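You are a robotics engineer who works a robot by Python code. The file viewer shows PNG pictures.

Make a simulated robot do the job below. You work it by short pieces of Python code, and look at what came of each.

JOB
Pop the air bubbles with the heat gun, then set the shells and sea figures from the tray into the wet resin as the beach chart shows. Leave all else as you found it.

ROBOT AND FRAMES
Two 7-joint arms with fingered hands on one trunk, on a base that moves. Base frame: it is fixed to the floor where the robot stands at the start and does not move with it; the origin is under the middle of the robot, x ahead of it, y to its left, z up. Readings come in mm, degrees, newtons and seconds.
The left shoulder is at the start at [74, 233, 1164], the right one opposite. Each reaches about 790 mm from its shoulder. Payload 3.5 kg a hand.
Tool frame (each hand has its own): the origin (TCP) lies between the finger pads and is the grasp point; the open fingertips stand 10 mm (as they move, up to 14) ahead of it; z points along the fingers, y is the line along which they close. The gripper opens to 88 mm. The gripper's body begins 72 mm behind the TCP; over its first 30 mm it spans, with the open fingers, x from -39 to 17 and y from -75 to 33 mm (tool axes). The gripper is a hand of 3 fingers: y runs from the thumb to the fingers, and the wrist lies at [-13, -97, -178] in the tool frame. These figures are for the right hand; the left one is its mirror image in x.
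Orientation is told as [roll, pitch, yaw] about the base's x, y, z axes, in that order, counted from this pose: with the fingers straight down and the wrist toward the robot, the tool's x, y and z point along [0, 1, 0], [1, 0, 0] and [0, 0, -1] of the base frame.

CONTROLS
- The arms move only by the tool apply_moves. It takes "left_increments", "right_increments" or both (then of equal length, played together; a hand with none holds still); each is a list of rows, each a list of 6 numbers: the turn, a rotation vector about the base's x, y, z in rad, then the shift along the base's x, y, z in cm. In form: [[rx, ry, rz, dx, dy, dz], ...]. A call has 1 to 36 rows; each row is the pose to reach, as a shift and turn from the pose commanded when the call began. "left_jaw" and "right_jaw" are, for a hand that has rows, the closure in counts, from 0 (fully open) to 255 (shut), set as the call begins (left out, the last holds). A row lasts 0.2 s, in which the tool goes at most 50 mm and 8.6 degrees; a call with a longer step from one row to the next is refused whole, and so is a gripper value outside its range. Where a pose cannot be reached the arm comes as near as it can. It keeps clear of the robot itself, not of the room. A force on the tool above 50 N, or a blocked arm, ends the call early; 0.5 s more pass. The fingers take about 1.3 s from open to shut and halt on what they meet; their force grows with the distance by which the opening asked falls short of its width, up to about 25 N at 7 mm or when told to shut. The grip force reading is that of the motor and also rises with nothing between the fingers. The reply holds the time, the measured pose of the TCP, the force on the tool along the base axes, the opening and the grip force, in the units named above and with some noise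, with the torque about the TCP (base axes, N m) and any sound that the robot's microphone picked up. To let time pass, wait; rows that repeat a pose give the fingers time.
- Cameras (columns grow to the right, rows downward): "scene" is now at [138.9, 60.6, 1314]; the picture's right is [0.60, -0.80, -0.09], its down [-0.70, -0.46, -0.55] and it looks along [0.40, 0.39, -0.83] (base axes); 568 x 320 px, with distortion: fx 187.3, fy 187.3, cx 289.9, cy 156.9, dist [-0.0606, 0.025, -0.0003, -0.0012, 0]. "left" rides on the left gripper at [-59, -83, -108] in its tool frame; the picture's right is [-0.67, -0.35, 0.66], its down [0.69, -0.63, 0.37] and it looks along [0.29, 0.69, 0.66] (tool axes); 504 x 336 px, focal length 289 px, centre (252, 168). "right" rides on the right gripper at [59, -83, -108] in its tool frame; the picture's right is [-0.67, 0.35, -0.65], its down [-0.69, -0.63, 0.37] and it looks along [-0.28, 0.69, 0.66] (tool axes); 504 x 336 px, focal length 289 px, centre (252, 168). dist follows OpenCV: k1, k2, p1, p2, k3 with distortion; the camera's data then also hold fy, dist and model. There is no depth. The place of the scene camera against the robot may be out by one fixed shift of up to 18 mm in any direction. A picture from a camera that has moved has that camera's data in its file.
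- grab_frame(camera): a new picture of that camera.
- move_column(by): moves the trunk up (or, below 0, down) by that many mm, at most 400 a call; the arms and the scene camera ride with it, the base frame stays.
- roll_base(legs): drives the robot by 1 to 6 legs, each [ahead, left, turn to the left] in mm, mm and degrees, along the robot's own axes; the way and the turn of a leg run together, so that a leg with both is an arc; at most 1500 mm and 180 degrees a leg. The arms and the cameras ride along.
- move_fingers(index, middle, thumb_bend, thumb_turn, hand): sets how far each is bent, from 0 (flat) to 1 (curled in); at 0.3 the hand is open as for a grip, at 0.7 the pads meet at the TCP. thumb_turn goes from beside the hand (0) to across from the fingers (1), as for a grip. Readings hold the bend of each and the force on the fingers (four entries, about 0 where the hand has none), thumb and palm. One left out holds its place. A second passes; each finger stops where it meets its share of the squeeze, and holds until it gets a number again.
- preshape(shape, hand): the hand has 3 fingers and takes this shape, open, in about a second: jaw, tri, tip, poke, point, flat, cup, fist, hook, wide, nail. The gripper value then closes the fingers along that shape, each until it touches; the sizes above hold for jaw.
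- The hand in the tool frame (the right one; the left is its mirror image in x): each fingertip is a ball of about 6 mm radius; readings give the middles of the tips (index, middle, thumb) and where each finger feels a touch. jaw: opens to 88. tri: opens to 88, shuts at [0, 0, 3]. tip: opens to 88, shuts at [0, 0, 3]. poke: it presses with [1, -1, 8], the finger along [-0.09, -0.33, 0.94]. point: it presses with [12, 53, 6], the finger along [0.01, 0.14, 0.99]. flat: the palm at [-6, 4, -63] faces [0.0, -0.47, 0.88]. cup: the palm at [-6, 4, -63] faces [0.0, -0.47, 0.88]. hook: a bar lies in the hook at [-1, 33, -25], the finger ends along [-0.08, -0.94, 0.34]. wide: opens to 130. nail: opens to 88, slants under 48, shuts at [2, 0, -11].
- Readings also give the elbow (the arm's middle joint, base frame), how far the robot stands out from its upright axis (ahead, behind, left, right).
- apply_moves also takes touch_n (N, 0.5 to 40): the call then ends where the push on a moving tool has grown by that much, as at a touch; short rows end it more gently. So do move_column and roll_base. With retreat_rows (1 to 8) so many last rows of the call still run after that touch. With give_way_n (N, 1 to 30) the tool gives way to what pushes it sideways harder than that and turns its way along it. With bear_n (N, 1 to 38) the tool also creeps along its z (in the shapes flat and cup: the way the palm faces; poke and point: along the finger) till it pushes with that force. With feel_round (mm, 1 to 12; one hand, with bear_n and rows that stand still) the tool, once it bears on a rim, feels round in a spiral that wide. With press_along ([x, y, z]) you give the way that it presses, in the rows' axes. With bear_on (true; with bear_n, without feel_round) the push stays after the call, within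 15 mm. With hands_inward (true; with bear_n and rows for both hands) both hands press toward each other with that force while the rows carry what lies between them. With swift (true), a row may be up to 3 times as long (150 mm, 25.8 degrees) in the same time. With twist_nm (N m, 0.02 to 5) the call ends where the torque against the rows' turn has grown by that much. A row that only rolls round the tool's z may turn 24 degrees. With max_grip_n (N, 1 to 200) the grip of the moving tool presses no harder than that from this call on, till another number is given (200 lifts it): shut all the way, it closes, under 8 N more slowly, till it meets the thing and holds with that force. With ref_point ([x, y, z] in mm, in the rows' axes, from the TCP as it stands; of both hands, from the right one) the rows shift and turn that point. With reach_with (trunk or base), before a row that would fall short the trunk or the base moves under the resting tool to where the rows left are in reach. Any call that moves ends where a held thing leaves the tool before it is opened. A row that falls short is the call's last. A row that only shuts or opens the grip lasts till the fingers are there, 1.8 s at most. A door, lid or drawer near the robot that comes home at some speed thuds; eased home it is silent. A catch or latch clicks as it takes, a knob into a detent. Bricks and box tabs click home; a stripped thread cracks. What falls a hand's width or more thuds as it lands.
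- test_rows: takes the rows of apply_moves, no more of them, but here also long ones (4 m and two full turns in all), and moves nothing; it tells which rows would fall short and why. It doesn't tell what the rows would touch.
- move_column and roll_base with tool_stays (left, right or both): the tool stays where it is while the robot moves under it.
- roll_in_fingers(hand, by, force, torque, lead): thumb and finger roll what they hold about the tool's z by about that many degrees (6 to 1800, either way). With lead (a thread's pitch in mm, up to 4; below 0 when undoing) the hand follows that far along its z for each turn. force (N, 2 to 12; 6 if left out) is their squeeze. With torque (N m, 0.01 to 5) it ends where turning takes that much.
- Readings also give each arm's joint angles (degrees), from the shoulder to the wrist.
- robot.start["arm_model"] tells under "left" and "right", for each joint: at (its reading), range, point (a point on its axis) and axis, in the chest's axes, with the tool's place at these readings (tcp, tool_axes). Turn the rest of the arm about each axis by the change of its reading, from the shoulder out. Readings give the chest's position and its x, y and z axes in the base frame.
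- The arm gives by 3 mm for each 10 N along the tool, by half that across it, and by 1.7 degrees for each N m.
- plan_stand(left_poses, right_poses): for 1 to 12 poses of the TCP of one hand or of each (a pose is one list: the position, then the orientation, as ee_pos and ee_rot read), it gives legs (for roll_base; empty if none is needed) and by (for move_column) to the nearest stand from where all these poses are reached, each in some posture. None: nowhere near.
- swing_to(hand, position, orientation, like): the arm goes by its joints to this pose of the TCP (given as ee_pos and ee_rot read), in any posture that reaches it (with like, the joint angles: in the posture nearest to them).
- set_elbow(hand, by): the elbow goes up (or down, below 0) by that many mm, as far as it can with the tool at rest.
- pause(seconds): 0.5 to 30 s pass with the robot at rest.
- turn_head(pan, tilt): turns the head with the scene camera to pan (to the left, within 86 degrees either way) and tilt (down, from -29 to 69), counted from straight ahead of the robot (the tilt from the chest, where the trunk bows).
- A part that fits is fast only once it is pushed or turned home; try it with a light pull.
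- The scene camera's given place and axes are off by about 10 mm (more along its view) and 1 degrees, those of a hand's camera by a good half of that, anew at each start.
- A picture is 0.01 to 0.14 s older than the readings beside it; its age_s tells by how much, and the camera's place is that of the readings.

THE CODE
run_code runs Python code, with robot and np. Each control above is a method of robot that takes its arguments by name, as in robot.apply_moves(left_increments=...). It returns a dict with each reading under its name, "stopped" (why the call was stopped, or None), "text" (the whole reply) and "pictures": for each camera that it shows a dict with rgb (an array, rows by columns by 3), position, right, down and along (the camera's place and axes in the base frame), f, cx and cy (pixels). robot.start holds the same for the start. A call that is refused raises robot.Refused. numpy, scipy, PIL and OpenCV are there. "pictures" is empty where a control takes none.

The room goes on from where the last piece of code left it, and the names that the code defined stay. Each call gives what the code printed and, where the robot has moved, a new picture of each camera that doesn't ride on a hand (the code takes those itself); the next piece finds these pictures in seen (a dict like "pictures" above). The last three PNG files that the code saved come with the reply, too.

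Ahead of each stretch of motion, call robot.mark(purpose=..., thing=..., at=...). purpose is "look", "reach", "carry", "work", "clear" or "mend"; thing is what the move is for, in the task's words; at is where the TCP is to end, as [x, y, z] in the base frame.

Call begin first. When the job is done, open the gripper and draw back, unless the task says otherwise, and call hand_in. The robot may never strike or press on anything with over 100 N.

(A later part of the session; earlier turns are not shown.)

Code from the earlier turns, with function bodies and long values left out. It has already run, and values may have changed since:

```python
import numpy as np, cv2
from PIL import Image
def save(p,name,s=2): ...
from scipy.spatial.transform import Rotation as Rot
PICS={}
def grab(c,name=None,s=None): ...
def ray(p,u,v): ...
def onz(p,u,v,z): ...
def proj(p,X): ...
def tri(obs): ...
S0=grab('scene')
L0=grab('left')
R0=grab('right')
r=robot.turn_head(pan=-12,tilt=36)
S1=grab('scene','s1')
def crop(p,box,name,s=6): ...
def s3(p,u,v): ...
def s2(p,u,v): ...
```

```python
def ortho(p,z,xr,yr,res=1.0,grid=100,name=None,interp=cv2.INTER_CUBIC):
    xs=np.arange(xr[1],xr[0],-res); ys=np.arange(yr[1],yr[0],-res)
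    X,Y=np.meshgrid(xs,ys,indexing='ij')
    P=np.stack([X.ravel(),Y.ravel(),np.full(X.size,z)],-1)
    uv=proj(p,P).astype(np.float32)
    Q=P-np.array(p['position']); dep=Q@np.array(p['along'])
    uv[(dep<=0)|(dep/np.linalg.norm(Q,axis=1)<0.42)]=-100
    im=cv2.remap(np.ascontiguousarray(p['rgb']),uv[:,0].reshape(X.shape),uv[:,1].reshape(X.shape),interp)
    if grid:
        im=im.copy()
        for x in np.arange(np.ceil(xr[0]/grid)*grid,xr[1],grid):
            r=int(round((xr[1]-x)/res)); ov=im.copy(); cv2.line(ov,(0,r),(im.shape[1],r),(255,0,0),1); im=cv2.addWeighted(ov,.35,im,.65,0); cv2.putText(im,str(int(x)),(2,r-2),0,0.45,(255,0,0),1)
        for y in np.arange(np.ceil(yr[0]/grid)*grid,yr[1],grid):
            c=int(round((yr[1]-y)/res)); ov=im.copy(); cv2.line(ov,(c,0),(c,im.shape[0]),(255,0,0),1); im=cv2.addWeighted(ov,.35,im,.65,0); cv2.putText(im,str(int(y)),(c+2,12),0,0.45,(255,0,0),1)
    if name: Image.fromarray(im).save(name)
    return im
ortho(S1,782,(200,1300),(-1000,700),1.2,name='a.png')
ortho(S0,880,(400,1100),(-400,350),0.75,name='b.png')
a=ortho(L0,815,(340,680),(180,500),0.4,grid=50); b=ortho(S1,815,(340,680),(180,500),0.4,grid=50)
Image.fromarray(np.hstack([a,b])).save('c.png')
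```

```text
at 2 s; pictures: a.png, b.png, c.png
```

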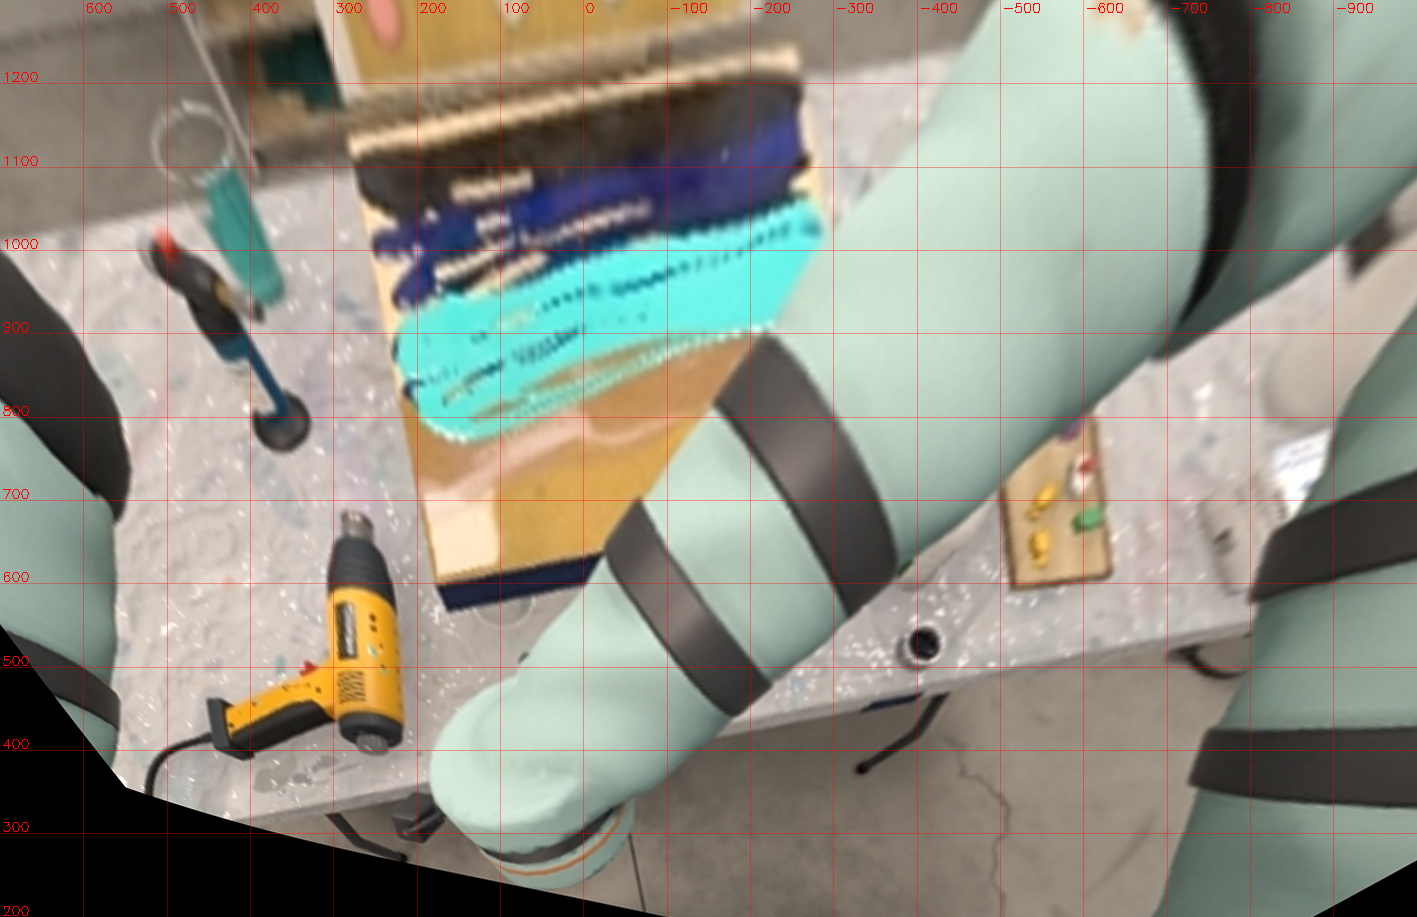

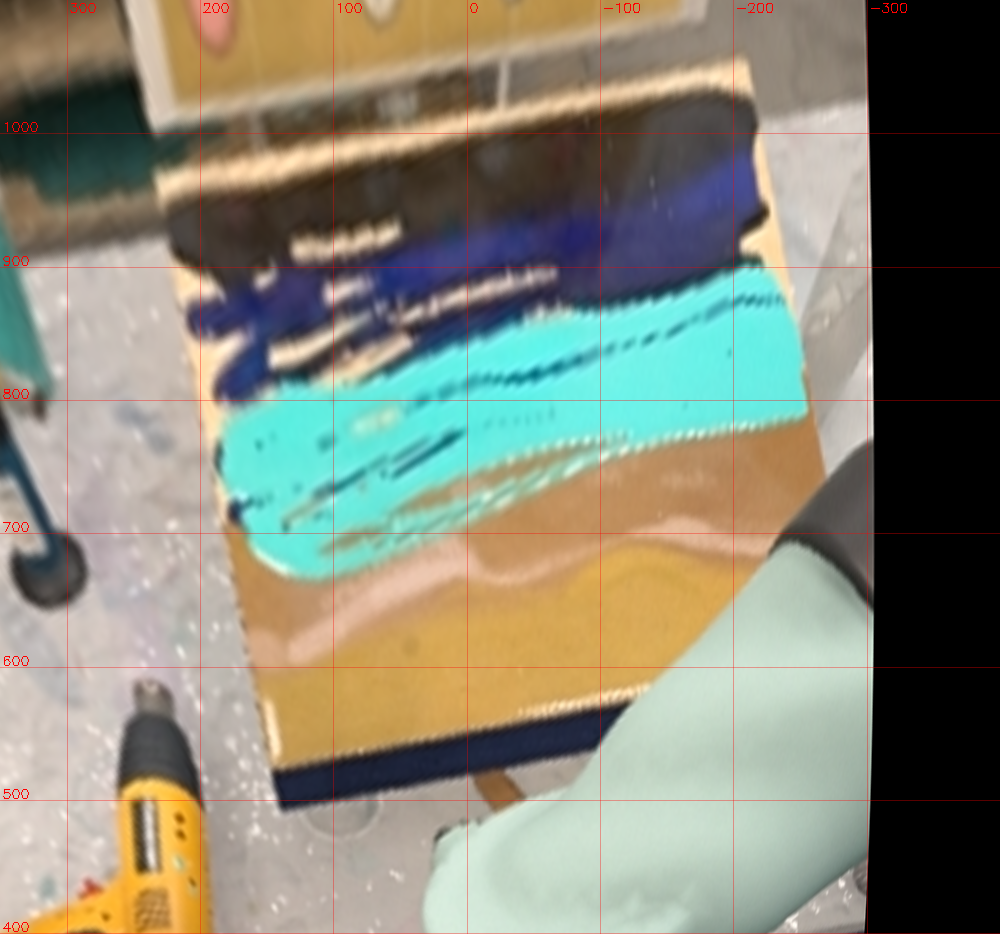

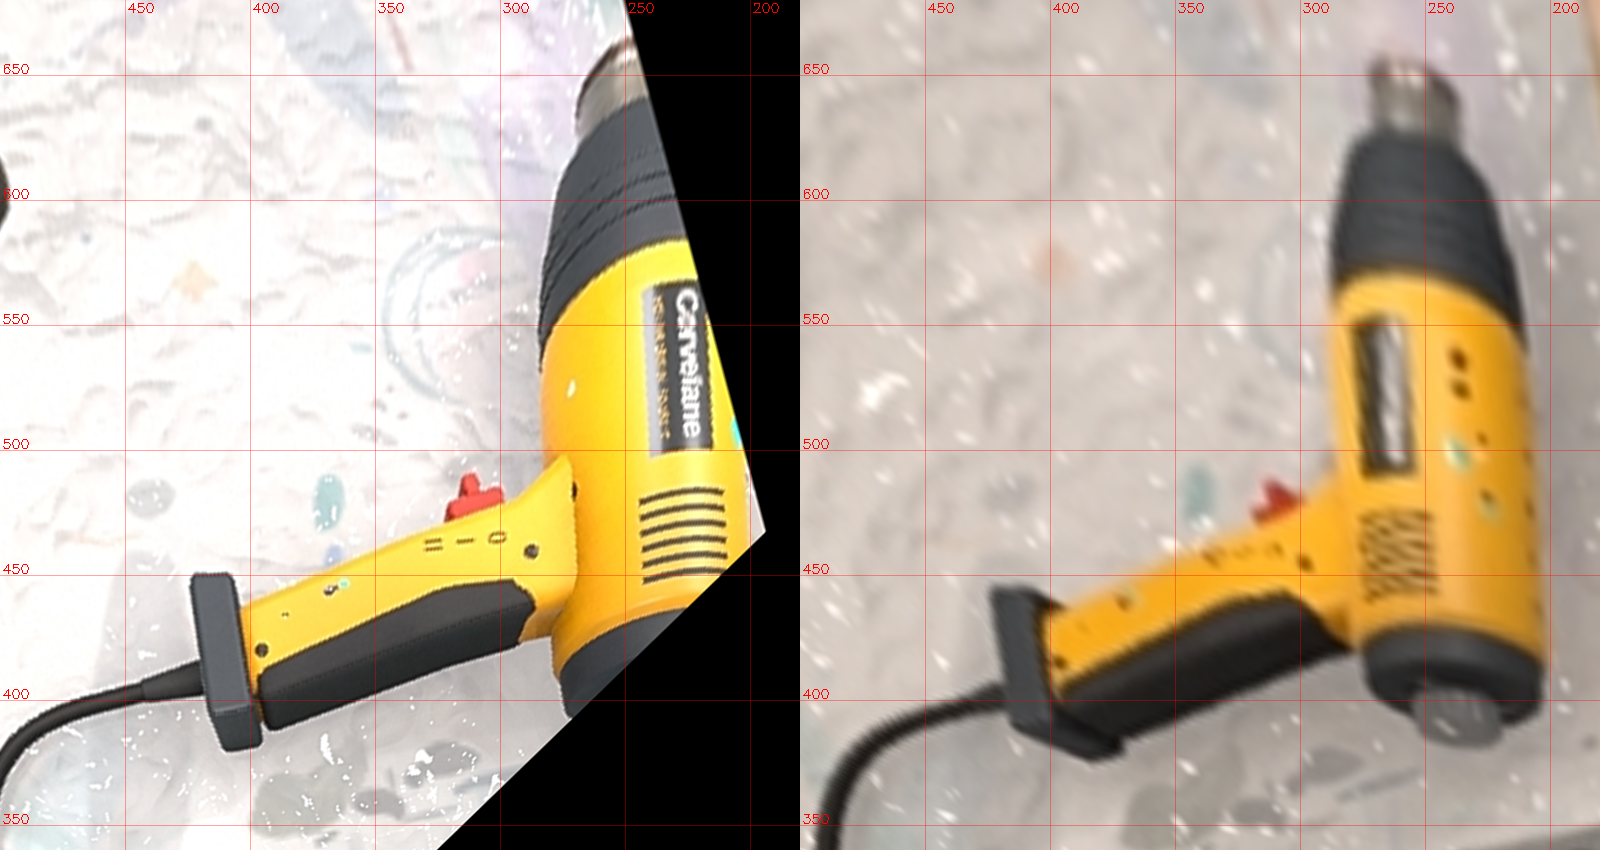

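```python
for z in (0,150,300):
    print('base',z,[onz(*s3(S0,u,v),z)[:2].round() for u,v in [(730,825),(810,745),(870,730),(930,755),(1130,885),(1185,955)]])
print('cord',[onz(*s3(S0,u,v),0)[:2].round() for u,v in [(695,500),(750,565),(800,635),(830,690),(870,730)]])
print('legs',onz(*s3(S0,817,595),0),onz(*s3(S1,510,955),0),onz(*s3(S1,1105,685),0),onz(*s3(S0,1470,882),0))
for u,v in [(655,745),(560,645),(725,840),(560,733)]:
    print([onz(*s3(S0,u,v),z)[:2].round() for z in (1150,1000,850,700)])
RB=np.array([[0,1,0],[1,0,0],[0,0,-1.]]).T
def e2R(e): return Rot.from_euler('xyz',e,degrees=True).as_matrix()@RB
def R2e(R): return Rot.from_matrix(R@RB.T).as_euler('xyz',degrees=True)
LAST={'r':r}
def pose(h,r=None):
    r=r or LAST['r']; return np.array(r[h+'_ee_pos'],float), e2R(r[h+'_ee_rot'])
CMD={h:pose(h) for h in ('left','right')}
def sync():
    for h in ('left','right'): CMD[h]=pose(h)
def slerp(Ra,Rb,t): return Rot.from_rotvec(Rot.from_matrix(Rb@Ra.T).as_rotvec()*t).as_matrix()@Ra
def ang(Ra,Rb): return np.degrees(np.linalg.norm(Rot.from_matrix(Rb@Ra.T).as_rotvec()))
def path(start,wps,step=40,astep=7.5,n=None,blend=0,ease=True):
    """poses along start->wps; corners rounded; eased ends"""
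    pts=[start]+[(np.array(p,float),R) for p,R in wps]
    P=[];Q=[]
    for (pa,Ra),(pb,Rb) in zip(pts[:-1],pts[1:]):
        m=max(2,int(max(np.linalg.norm(pb-pa),ang(Ra,Rb)*step/astep)))
        for t in np.linspace(0,1,m,endpoint=False): P.append(pa+(pb-pa)*t); Q.append(slerp(Ra,Rb,t))
    P.append(pts[-1][0]);Q.append(pts[-1][1]); P=np.array(P)
    if blend and len(P)>4:
        P2=P.copy();Q2=list(Q);N=len(P)
        for i in range(N):
            w=min(int(blend),i,N-1-i)
            if w: P2[i]=P[i-w:i+w+1].mean(0); Q2[i]=Rot.from_matrix(np.array(Q[i-w:i+w+1])).mean().as_matrix()
        P,Q=P2,Q2
    d=[0]+[max(np.linalg.norm(P[i+1]-P[i])/step,ang(Q[i],Q[i+1])/astep) for i in range(len(P)-1)]
    s=np.cumsum(d); L=s[-1]
    if n is None: n=max(1,int(np.ceil(L))+(1 if ease and L>1.5 else 0))
    w=np.ones(n)
    if ease and n>=3: w[0]=w[-1]=0.5
    ts=np.cumsum(w)/w.sum()*L
    out=[]
    for t in ts:
        i=min(max(np.searchsorted(s,t)-1,0),len(P)-2); f=0 if s[i+1]==s[i] else min(1,(t-s[i])/(s[i+1]-s[i]))
        out.append((P[i]+(P[i+1]-P[i])*f,slerp(Q[i],Q[i+1],f)))
    out[-1]=pts[-1]
    return out
def rows(start,poses):
    p0,R0_=start
    return [list(map(float,Rot.from_matrix(R@R0_.T).as_rotvec()))+list(map(float,(p-p0)/10)) for p,R in poses]
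def brief(r,hs=('left','right')):
    print('t',r['t'],'stopped',r['stopped'])
    for h in hs:
        print(h,r[h+'_ee_pos'],r[h+'_ee_rot'],'F',r[h+'_wrist_force'],'T',r[h+'_torque'],'w',r[h+'_width'],'g',r[h+'_grasp_force'],'ff',r[h+'_finger forces'],'\n   q',r[h+'_joint angles'],'elb',r[h+'_elbow'])
    known=set(robot.start.keys())
    for l in r['text'].split('\n'):
        if l.split(':')[0] not in known: print('  >>',l)
def run(left=None,right=None,quiet=False,**kw):
    n=max(len(left or []),len(right or [])); d={}
    for h,ps in (('left',left),('right',right)):
        if ps: d[h]=list(ps)+[ps[-1]]*(n-len(ps)); kw[h+'_increments']=rows(CMD[h],d[h])
    r=robot.apply_moves(**kw); LAST['r']=r
    for h in d:
        CMD[h]=d[h][-1]
        p,R=pose(h)
        if r['stopped'] or np.linalg.norm(p-CMD[h][0])>12 or ang(R,CMD[h][1])>5: CMD[h]=(p,R); print('resync',h)
    if not quiet: brief(r,list(d))
    return r
def test(left=None,right=None):
    kw={}
    n=max(len(left or []),len(right or []))
    for h,ps in (('left',left),('right',right)):
        if ps: kw[h+'_increments']=rows(CMD[h],list(ps)+[ps[-1]]*(n-len(ps)))
    t=robot.test_rows(**kw); print(t['text']); return t
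CAMT={}
for h,p in (('left',L0),('right',R0)):
    tp,tR=pose(h,robot.start)
    CAMT[h]={k:(tR.T@(np.array(p[k])-(tp if k=='position' else 0))) for k in ('position','right','down','along')}
print(CAMT)
def vcam(h,p,R):
    c={k:R@v for k,v in CAMT[h].items()}; c['position']=c['position']+p; c.update(f=289.2,cx=252.,cy=168.); return c
PC=np.array([[525,143,880],[970,235,880],[1055,-210,880],[612,-303,880.]])
CH=np.array([[1000,235,880],[1085,-170,880],[1060,250,1200],[1150,-160,1200.]])
for pos,e in [((560,-150,1130),(0,0,15)),((560,-200,1130),(0,10,20)),((600,-200,1120),(0,15,30)),((620,-220,1120),(-10,15,20)),((600,-200,1150),(-15,20,0))]:
    c=vcam('right',np.array(pos),e2R(e)); print(pos,e,c['position'].round(),proj(c,PC).round().tolist(),proj(c,CH).round().tolist())
```

```text
base 0 [array([-92., 391.]), array([124., 356.]), array([226., 269.]), array([261., 136.]), array([ 295., -293.]), array([ 257., -411.])]
base 150 [array([-66., 353.]), array([126., 322.]), array([216., 245.]), array([247., 127.]), array([ 277., -253.]), array([ 243., -357.])]
base 300 [array([-39., 316.]), array([128., 289.]), array([206., 221.]), array([233., 119.]), array([ 259., -212.]), array([ 230., -303.])]
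cord [array([ 412., 1030.]), array([359., 760.]), array([296., 533.]), array([240., 394.]), array([226., 269.])]
legs [397.66713353 563.91606532   0.        ] [399.2143484  556.65515148   0.        ] [ 6.58812747e+02 -7.72302933e+02 -2.27373675e-13] [ 6.60701871e+02 -7.64383214e+02  2.27373675e-13]
[array([111., 132.]), array([ 85., 198.]), array([ 60., 264.]), array([ 34., 329.])]
[array([111., 179.]), array([ 86., 287.]), array([ 61., 396.]), array([ 36., 504.])]
[array([107., 101.]), array([ 78., 137.]), array([ 48., 174.]), array([ 19., 210.])]
[array([ 96., 157.]), array([ 56., 246.]), array([ 17., 335.]), array([-22., 423.])]
{'left': {'position': array([ -57.95312939,  -84.20127549, -106.6       ]), 'right': array([-0.67099125, -0.34937163,  0.654     ]), 'down': array([ 0.68490026, -0.62980558,  0.3663    ]), 'along': array([0.28388953, 0.69379654, 0.6619    ])}, 'right': {'position': array([  57.61219322,  -83.18784545, -107.65568987]), 'right': array([-0.67024359,  0.34965593, -0.65464247]), 'down': array([-0.6864593 , -0.6273613 ,  0.36769417]), 'along': array([-0.28214785,  0.69585278,  0.66037996])}}
(560, -150, 1130) (0, 0, 15) [ 465. -116. 1238.] [[-139.0, 47.0], [167.0, -19.0], [303.0, 150.0], [208.0, 345.0]] [[177.0, -18.0], [298.0, 131.0], [303.0, -193.0], [440.0, 38.0]]
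(560, -200, 1130) (0, 10, 20) [ 481. -167. 1250.] [[-79.0, -27.0], [209.0, -66.0], [333.0, 123.0], [202.0, 290.0]] [[220.0, -64.0], [331.0, 103.0], [371.0, -285.0], [508.0, 2.0]]
(600, -200, 1120) (0, 15, 30) [ 526. -176. 1246.] [[-40.0, -54.0], [258.0, -58.0], [359.0, 150.0], [177.0, 307.0]] [[269.0, -55.0], [361.0, 129.0], [460.0, -278.0], [583.0, 43.0]]
(620, -220, 1120) (-10, 15, 20) [ 542. -168. 1234.] [[-246.0, -203.0], [210.0, -153.0], [320.0, 106.0], [136.0, 274.0]] [[224.0, -147.0], [322.0, 84.0], [465.0, -459.0], [536.0, -0.0]]
(600, -200, 1150) (-15, 20, 0) [ 552. -116. 1262.] [[-417.0, -175.0], [113.0, -319.0], [305.0, 28.0], [167.0, 228.0]] [[133.0, -316.0], [305.0, 2.0], [475.0, -1315.0], [541.0, -135.0]]
at 2 s; pictures: none, as the robot has not moved
```

```python
crop(S0,(215,140,400,320),'a.png',6)
crop(L0,(280,170,504,336),'b.png',5)
```

```text
at 2 s; pictures: a.png, b.png
```

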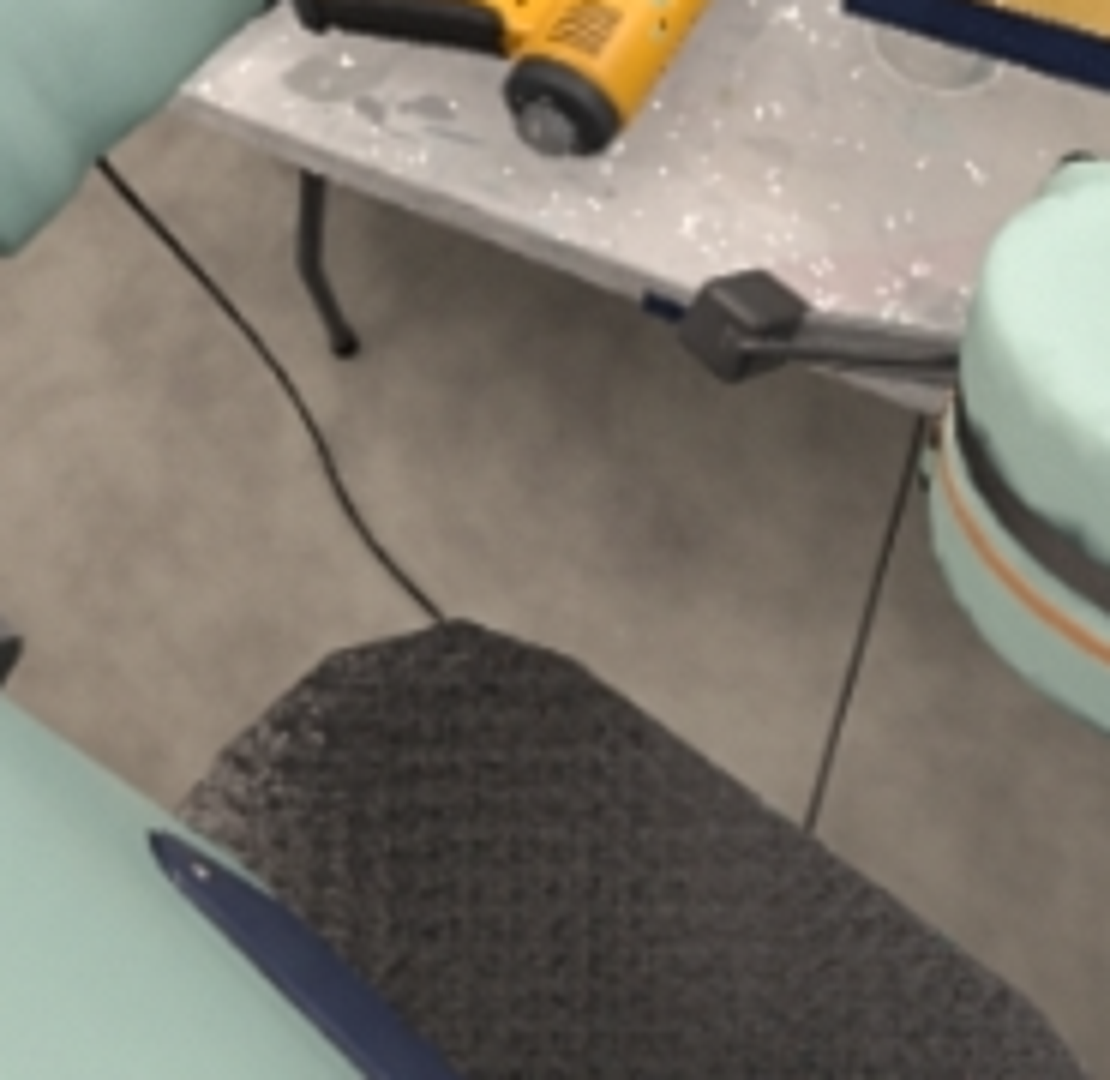

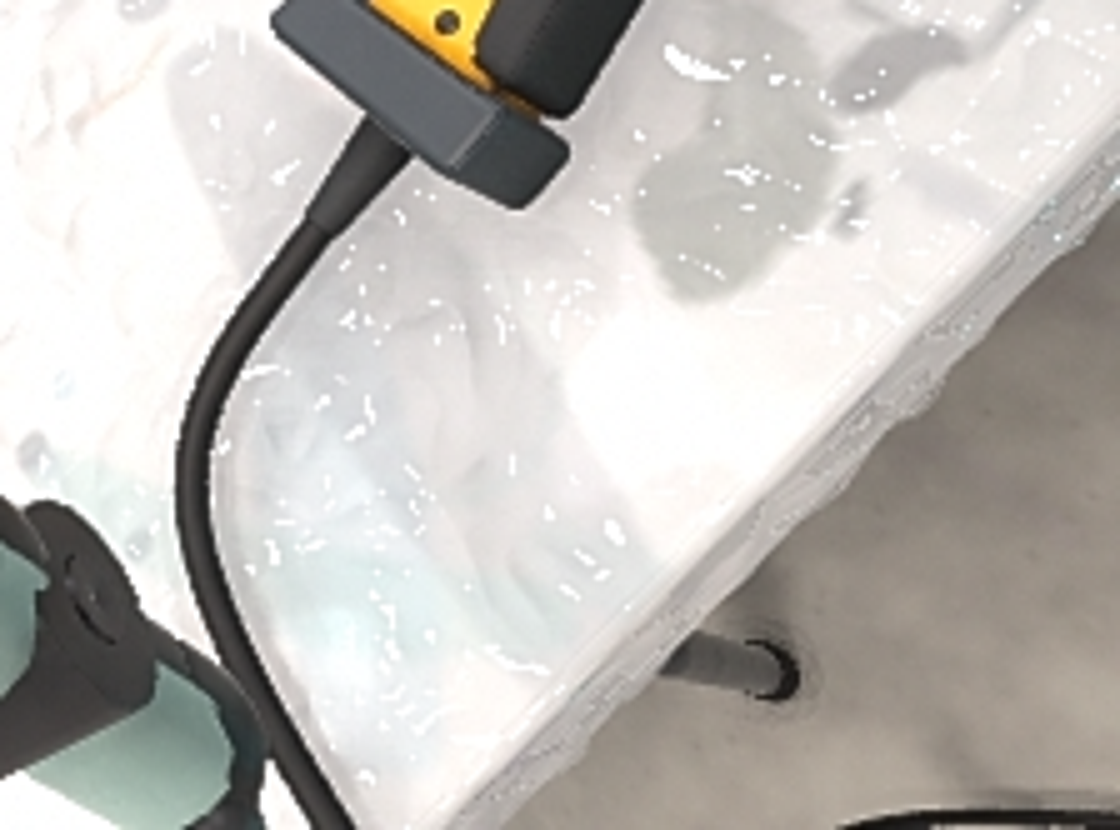

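```python
robot.mark(purpose='reach',thing='heat gun',at=[409,352,990])
r=robot.roll_base(legs=[[142,-161,10.8]]); LAST['r']=r; sync(); print(r['text'])
L1=grab('left','l1'); R1=grab('right','r1'); S2=grab('scene','s2')
```

```text
t: 3.8
left_ee_pos: [408.7, 353.1, 990.9]
left_ee_rot: [0.0, 0.1, 10.8]
left_wrist_force: [0.6, -0.5, -0.2]
left_torque: [0.01, 0.0, 0.01]
left_width: 87.5
left_grasp_force: 0.1
left_shape: jaw
left_bend: [0.3, 0.3, 0.3, 0.97]
left_finger forces: [0.0, 0.1, 0.1, 0.0, 0.0, 0.0]
left_fingertips: [[-5.3, 49.2, 1.8], [8.6, 49.5, 3.1], [0.8, -50.1, 1.1]]
left_joint angles: [102.6, 9.4, 106.8, 134.9, 66.6, 139.8, 7.8]
left_elbow: [485.5, 120.4, 1171.9]
right_ee_pos: [489.4, -70.6, 949.5]
right_ee_rot: [-0.1, 0.2, 10.7]
right_wrist_force: [0.9, -0.1, -0.5]
right_torque: [0.0, -0.03, 0.0]
right_width: 87.8
right_grasp_force: 0.1
right_shape: jaw
right_bend: [0.3, 0.3, 0.3, 0.97]
right_finger forces: [0.0, 0.0, 0.1, 0.1, 0.0, 0.0]
right_fingertips: [[5.3, 48.9, 1.8], [-8.9, 49.5, 2.1], [-0.1, -49.7, 1.6]]
right_joint angles: [122.4, 27.9, -100.9, 132.4, -144.5, 95.2, -72.7]
right_elbow: [537.9, -294.9, 1292.6]
trunk travel left (down, up): [-225.0, 230.0]
robot x, y, heading: [155.1, -146.4, 11.0]
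stands out: [444.0, 255.0, 507.0, 298.0]
chest position: [170.4, -144.9, 1147.0]
chest axes: [[0.9725, 0.1837, -0.1431], [-0.1857, 0.9826, -0.0005], [0.1406, 0.0271, 0.9897]]
head pan, tilt: [-12.1, 36.0]
at 4 s; pictures: scene, l1.png, r1.png, s2.png
```

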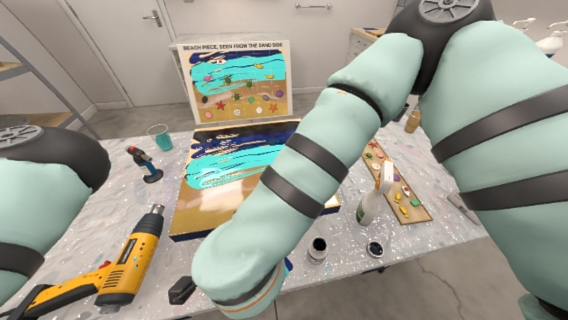

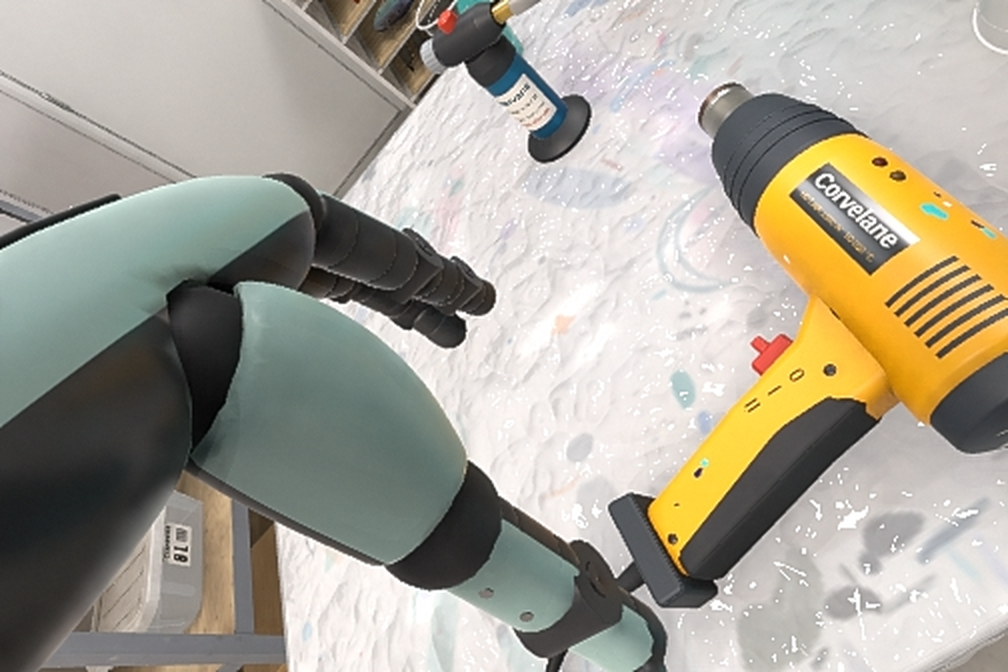

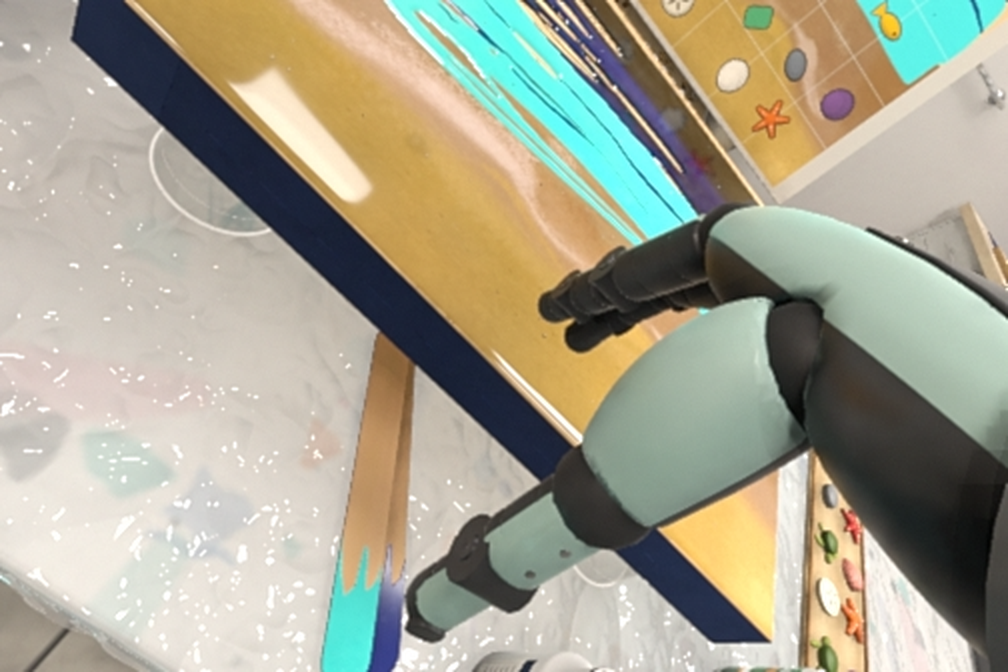

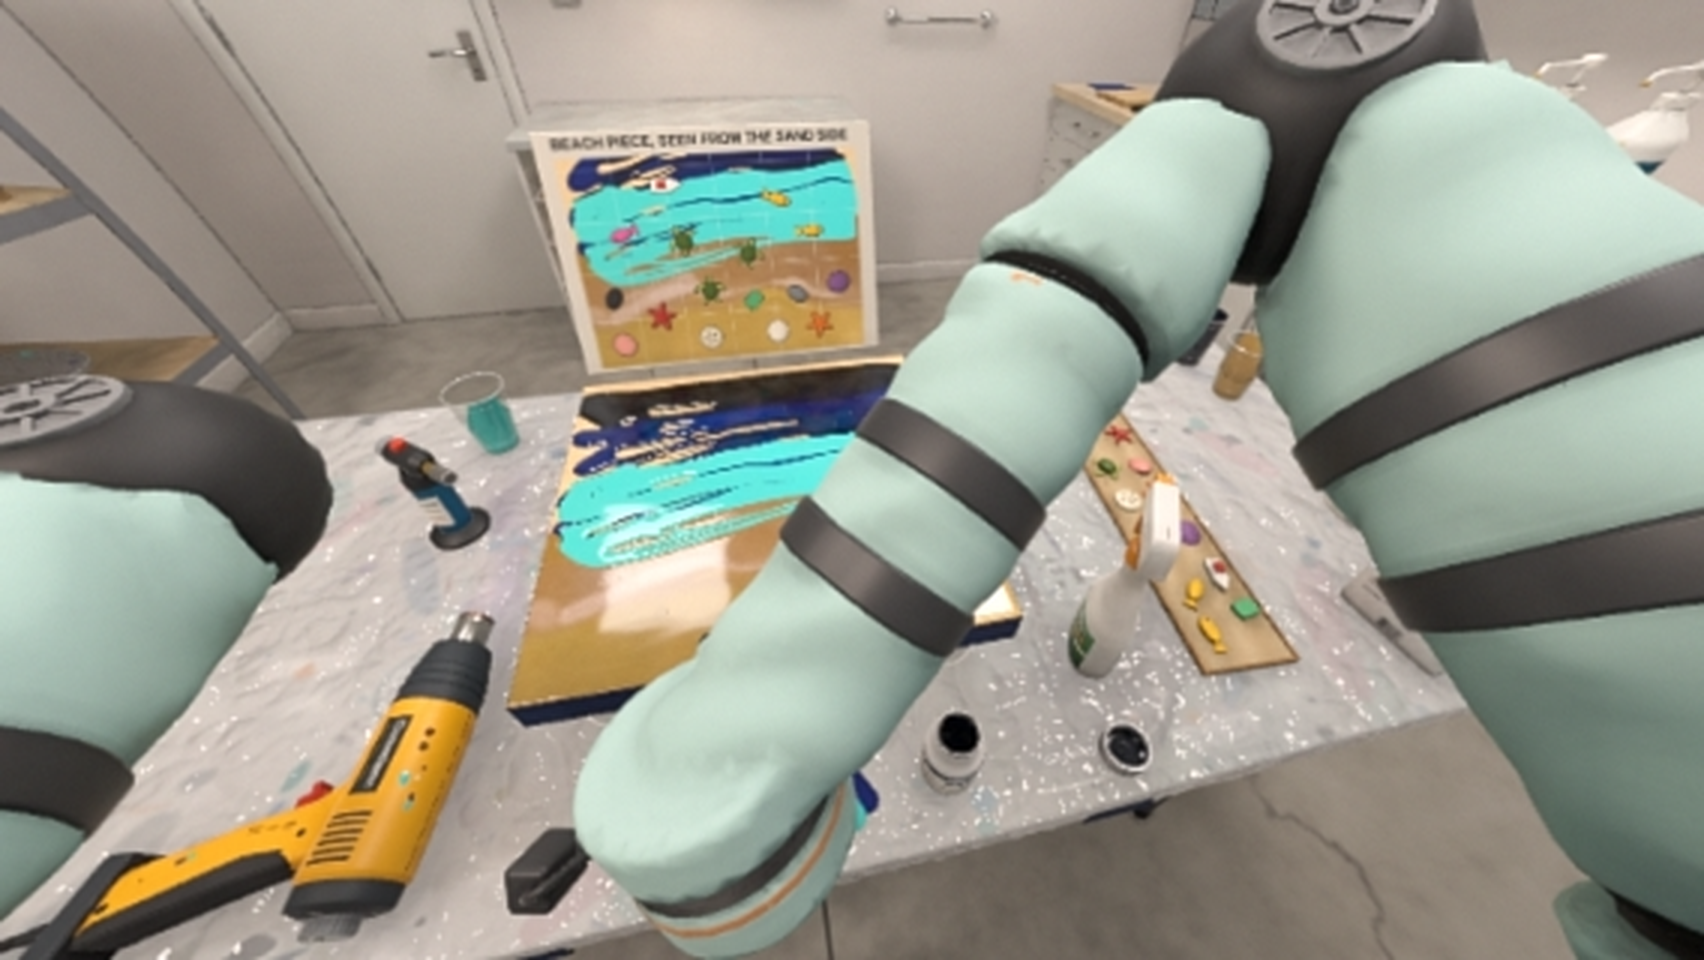

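```python
crop(R1,(60,0,400,240),'a.png',4)
crop(L1,(330,20,504,240),'b.png',6)
print('screw',tri([s2(L0,856,157),s2(L1,830,370)]),tri([s2(L0,856,157),s2(L1,830,370),s3(S1,449,713),s3(S2,301,833)]))
print('screw2',tri([s2(L0,739,349),s2(L1,672,538)]))
print('stain',tri([s2(L0,711,251),s2(L1,683,388)]),tri([s2(L0,578,241),s2(L1,564,323)]),tri([s2(L0,620,333),s2(L1,579,447)]))
print('corner',tri([s2(R0,351,94),s2(R1,73,40)]))
print('star',tri([s2(R0,765,56),s2(R1,771,119)]),tri([s2(R0,819,38),s2(R1,838,104)]))
print('near-left top',tri([s3(S0,1072,402),s3(S1,614,586),s3(S2,508,708)]))
print('far-left top',tri([s3(S0,1157,171),s3(S1,586,351),s3(S2,584,386)]))
print('near-right',tri([s3(S2,1021,617),s2(R1,772,640)]))
print('green',tri([s3(S1,1168,461),s3(S2,1243,608)]),'lid',tri([s3(S1,1099,560),s3(S2,1126,746)]))
print('bottle base',onz(*s3(S2,1098,655),782),'jar',onz(*s3(S2,948,775),782))
for z in (950,1000,1030,1060): print(z,onz(*s3(S2,1163,515),z),onz(*s3(S2,1162,478),z),onz(*s3(S2,1158,570),z))
for z in (830,850,880): print(z,onz(*s3(S2,958,732),z))
print('torch top',tri([s3(S1,432,406),s3(S2,397,444),s2(L1,448,20)]))
print('chart corners',tri([s3(S1,520,115),s3(S2,530,133)]),tri([s3(S1,819,97),s3(S2,868,122)]),tri([s3(S1,588,338),s3(S2,589,373),s3(S0,1165,157)]),tri([s3(S1,843,291),s3(S2,878,345),s3(S0,1541,209)]))
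```

```text
screw (array([459.68961423, 288.36503833, 816.63879486]), [1.5, 1.5]) (array([452.89079539, 290.14584429, 824.47914615]), [0.4, 4.5, 3.8, 2.4])
screw2 (array([427.33789959, 396.59272403, 804.61838716]), [1.6, 1.6])
stain (array([518.00093896, 365.90396538, 767.73293184]), [1.3, 1.3]) (array([627.26040193, 429.94001442, 761.42756147]), [0.5, 0.5]) (array([520.16448768, 449.11021845, 768.45086485]), [1.7, 1.7])
corner (array([544.14253666, 132.12596833, 832.85605093]), [0.9, 0.9])
star (array([1056.053836  , -101.23000461,  926.43585506]), [0.3, 0.3]) (array([1082.79365112, -127.29044322,  977.28617467]), [0.3, 0.3])
near-left top (array([532.39291918, 147.0249371 , 866.73945332]), [2.3, 2.1, 1.7])
far-left top (array([982.75245281, 235.04368294, 869.43168998]), [0.7, 1.4, 0.9])
near-right (array([ 614.50110323, -297.47164306,  880.08555748]), [4.7, 4.7])
green (array([ 676.47772596, -604.50068913,  782.71617149]), [0.0, 0.0]) lid (array([ 523.19691091, -403.86387396,  787.87408963]), [1.0, 1.0])
bottle base [ 620.94477967 -409.06984247  782.        ] jar [ 503.0141528  -230.54925326  782.        ]
950 [ 675.08460714 -435.36369126  950.        ] [ 725.19680569 -454.7767888   950.        ] [ 611.56286884 -405.07328991  950.        ]
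1000 [ 630.66812127 -396.80402209 1000.        ] [ 674.27562115 -413.69724716 1000.        ] [ 575.3916761  -370.44539662 1000.        ]
1030 [ 604.01822975 -373.66822059 1030.        ] [ 643.72291043 -389.04952218 1030.        ] [ 553.68896046 -349.66866064 1030.        ]
1060 [ 577.36833823 -350.53241909 1060.        ] [ 613.1701997  -364.40179719 1060.        ] [ 531.98624482 -328.89192467 1060.        ]
830 [ 524.00748106 -235.60121952  830.        ]
850 [ 516.44186423 -231.74923141  850.        ]
880 [ 505.09343899 -225.97124926  880.        ]
torch top (array([790.04831957, 358.37863669, 927.35788875]), [6.1, 3.8, 2.9])
chart corners (array([1098.34781385,  250.21170262, 1160.14314791]), [0.3, 0.3]) (array([1176.15637433, -159.1161321 , 1161.61717262]), [0.6, 0.6]) (array([1006.07870169,  234.07895854,  877.40909999]), [0.8, 0.9, 1.7]) (array([1084.40796581, -179.4091017 ,  881.30531249]), [2.0, 1.9, 1.3])
at 4 s; pictures: a.png, b.png
```

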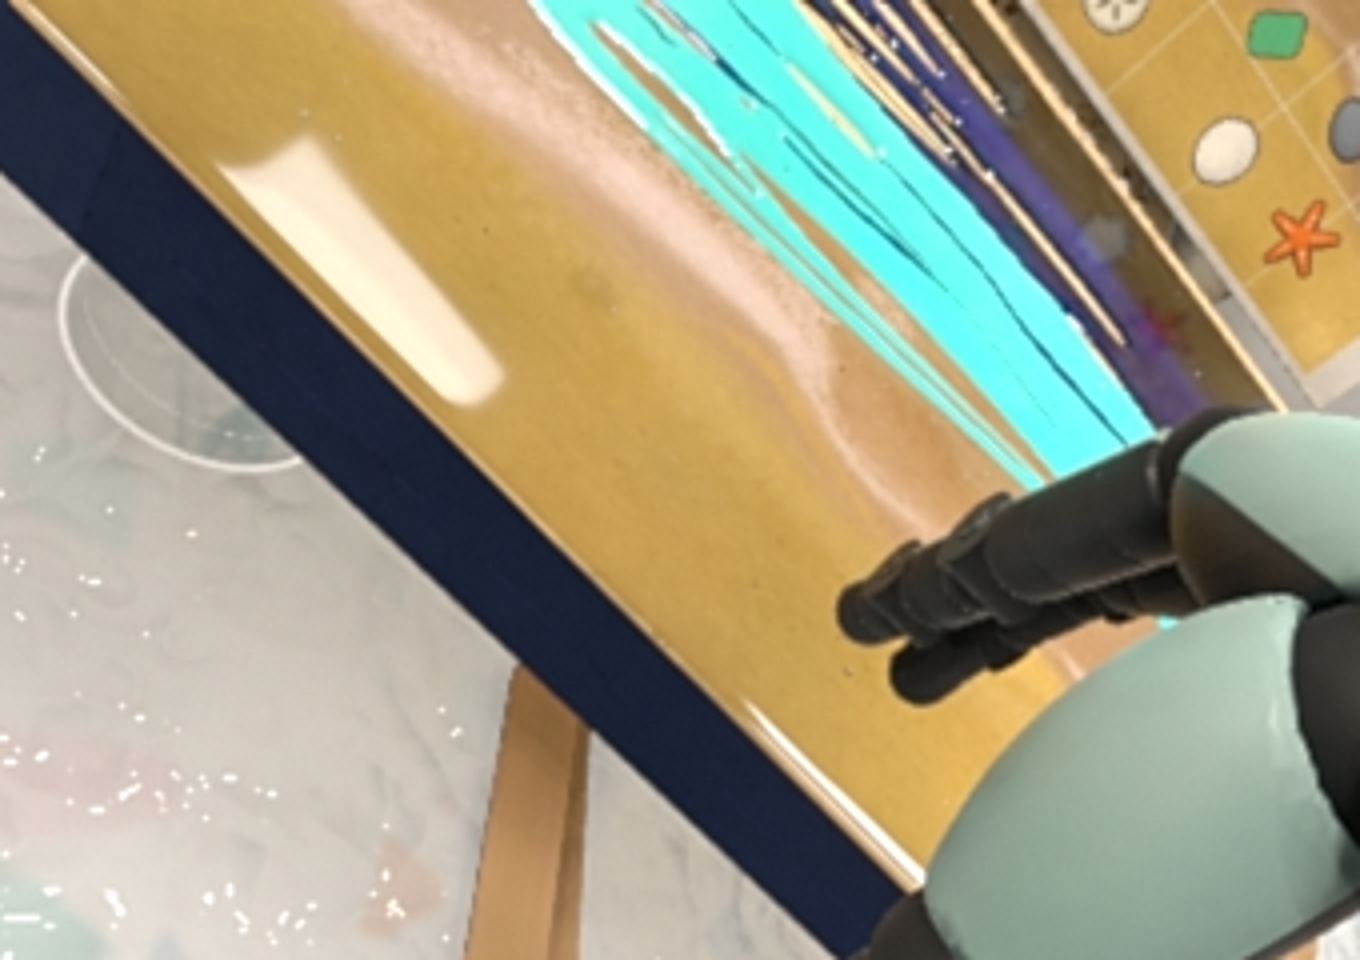

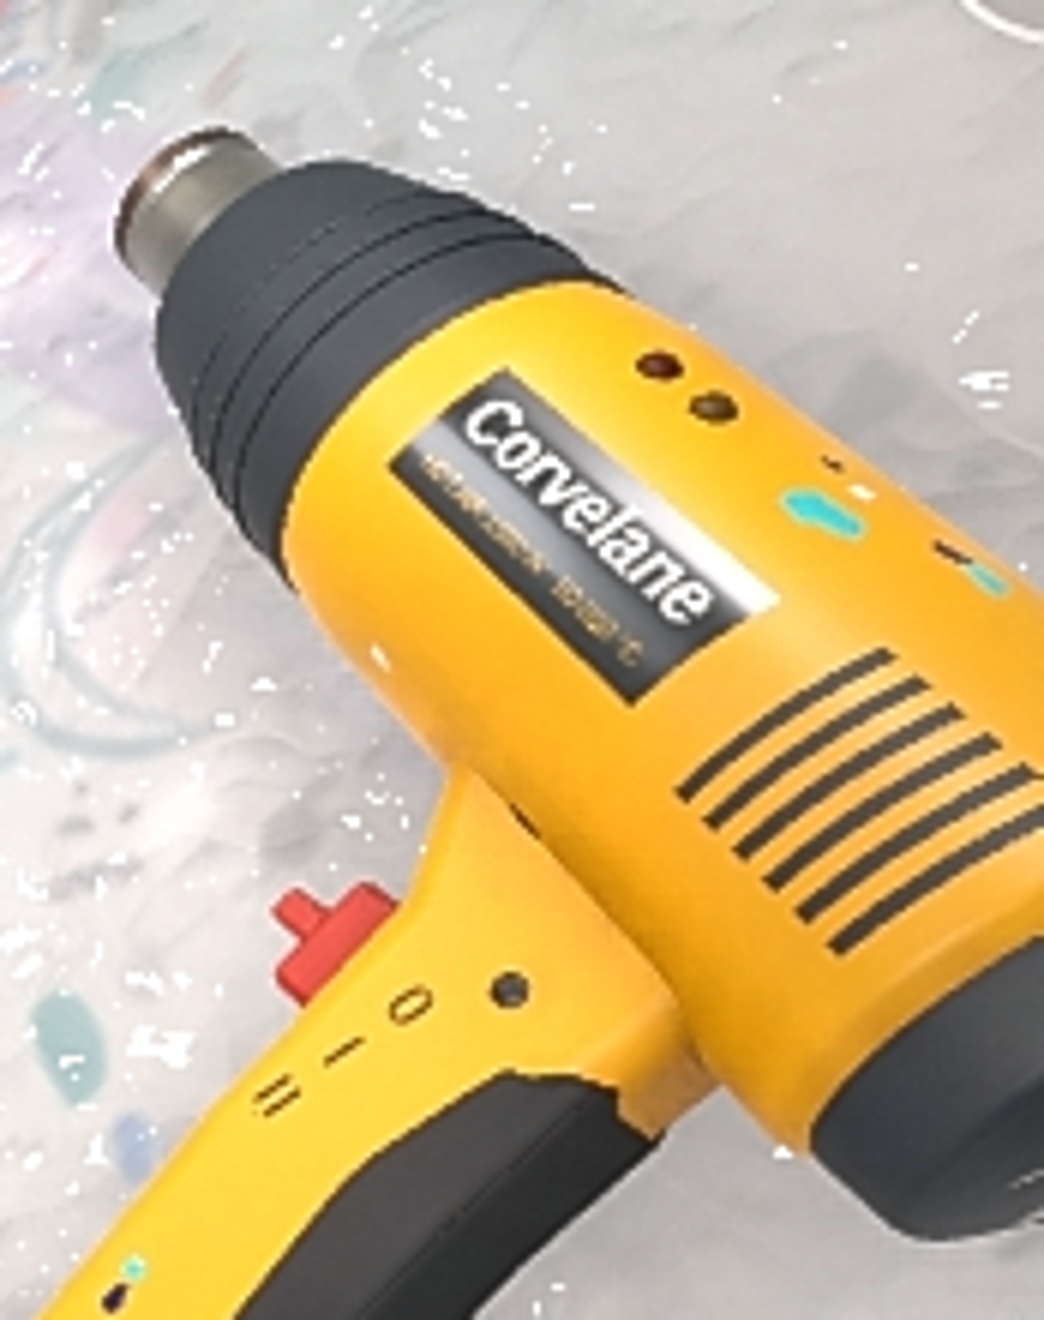

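```python
AM=robot.start['arm_model']
from scipy.optimize import least_squares
def chest(r=None):
    r=r or LAST['r']; return np.array(r['chest position'],float), np.array(r['chest axes'],float).T
def fk(h,q,ch=None,pts=False):
    m=AM[h]; R=np.eye(3); t=np.zeros(3); P=[]
    for i in range(7):
        a=np.array(m['axis'][i]);a=a/np.linalg.norm(a); p=np.array(m['point'][i])
        P.append(R@p+t)
        Ri=Rot.from_rotvec(a*np.radians(q[i]-m['at'][i])).as_matrix()
        t=R@(p-Ri@p)+t; R=R@Ri
    cp,cR=ch or chest()
    p=cR@(R@np.array(m['tcp'])+t)+cp; RR=cR@R@np.array(m['tool_axes']).T
    U,_,Vt=np.linalg.svd(RR); RR=U@Vt
    if pts: return p,RR,np.array(P)@cR.T+cp
    return p,RR
for h in ('left','right'):
    p,R,P=fk(h,LAST['r'][h+'_joint angles'],pts=True); print(p.round(1),R2e(R).round(1),P.round())
def ik(h,p,R,q0,ch=None,w=0.02):
    rg=np.array(AM[h]['range']); q0=np.clip(np.array(q0,float),rg[:,0]+1.01,rg[:,1]-1.01)
    def f(q):
        a,B=fk(h,q,ch); return np.r_[a-p,Rot.from_matrix(B@R.T).as_rotvec()*200,w*(q-q0)]
    s=least_squares(f,q0,bounds=(rg[:,0]+1,rg[:,1]-1),max_nfev=60)
    return s.x,np.linalg.norm(s.fun[:6])
def iks(h,p,R,n=25,ch=None,seed=0):
    rg=np.array(AM[h]['range']); g=np.random.default_rng(seed); out=[]
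    for i in range(n):
        q,e=ik(h,np.array(p,float),R,g.uniform(rg[:,0],rg[:,1]),ch,w=0.005)
        if e<1.5: out.append(q)
    return out
# gun points from the two left pictures (crop coordinates -> pixels)
def cA(u,v): return (L0,320+(u+.5)/6-.5,(v+.5)/6-.5)
def cB(u,v): return (L1,330+(u+.5)/6-.5,20+(v+.5)/6-.5)
for n,a,b in [('screw',(646,473),(510,990)),('O',(557,520),(410,1003)),('II',(449,636),(276,1096)),('rib tip',(405,518),(275,910)),('label c1',(443,97),(390,464)),('label c2',(708,181),(632,705)),('label c3',(815,58),(779,600)),('vent1',(770,233),(681,797)),('vent6',(940,288),(834,950)),('neck',(545,332),(453,765)),('speck',(459,270),(379,656))]:
    X,e=tri([cA(*a),cB(*b)]); print(n,X.round(1),e)
```

```text
[404.1 350.9 991.5] [ 0.1 -0.1 10.8] [[ 174.   31. 1143.]
 [ 185.   94. 1163.]
 [ 275.   93. 1166.]
 [ 486.  121. 1172.]
 [ 443.  206. 1172.]
 [ 306.  345. 1169.]
 [ 339.  351. 1125.]]
[486.1 -73.3 950.2] [-0.1  0.  10.7] [[ 238. -309. 1143.]
 [ 269. -363. 1169.]
 [ 350. -350. 1209.]
 [ 538. -292. 1290.]
 [ 505. -217. 1239.]
 [ 393. -104. 1128.]
 [ 426.  -98. 1084.]]
screw [460.3 288.5 816. ] [1.4, 1.4]
O [467.2 301.6 814.2] [1.5, 1.5]
II [465.2 327.1 813.1] [1.4, 1.4]
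rib tip [499.2 312.3 804.7] [1.5, 1.5]
label c1 [540.1 255.1 837.9] [1.5, 1.5]
label c2 [479.2 252.4 837.9] [1.2, 1.2]
label c3 [479.8 230.9 840.5] [1.1, 1.1]
vent1 [464.2 255.3 835.6] [1.2, 1.2]
vent6 [435.4 253.7 835.1] [1.4, 1.4]
neck [498.7 275.4 816.1] [1.3, 1.3]
speck [521.4 274.1 820.4] [1.4, 1.4]
at 4 s; pictures: none, as the robot has not moved
```

```python
r=LAST['r']
ims=[]
for h,p in (('left',L1),('right',R1)):
    tp,tR=pose(h,r); T=np.array(r[h+'_fingertips'])@tR.T+tp
    uv=proj(p,T); print(h,uv.round(1),{k:(tR.T@(np.array(p[k])-(tp if k=='position' else 0))).round(4).tolist() for k in ('position','right','down','along')})
    im=cv2.resize(p['rgb'],None,fx=8,fy=8,interpolation=cv2.INTER_CUBIC)
    im=(255*(im/255.)**0.6).astype(np.uint8)
    for X,(u,v) in zip(T,uv):
        d=np.linalg.norm(X-p['position']); cv2.circle(im,(int((u+.5)*8),int((v+.5)*8)),int(6/d*289*8),(255,0,0),1)
    a=uv[:2].mean(0); b=uv[2]
    im=np.pad(im,((0,400),(0,0),(0,0)))
    ims.append(np.hstack([im[int(a[1]*8)-300:int(a[1]*8)+300,int(a[0]*8)-300:int(a[0]*8)+300],im[int(b[1]*8)-300:int(b[1]*8)+300,int(b[0]*8)-300:int(b[0]*8)+300]]))
Image.fromarray(np.vstack(ims)).save('a.png')
```

```text
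left [[233.8 156.2]
 [220.9 172. ]
 [301.  322. ]] {'position': [-58.9503, -83.406, -106.3546], 'right': [-0.6696, -0.3486, 0.6558], 'down': [0.6856, -0.63, 0.365], 'along': [0.286, 0.694, 0.6608]}
right [[268.7 157.8]
 [283.3 173.1]
 [198.7 322.4]] {'position': [58.287, -82.5452, -106.8144], 'right': [-0.6698, 0.3495, -0.6552], 'down': [-0.6865, -0.6277, 0.3669], 'along': [-0.2831, 0.6955, 0.6604]}
at 4 s; pictures: a.png
```

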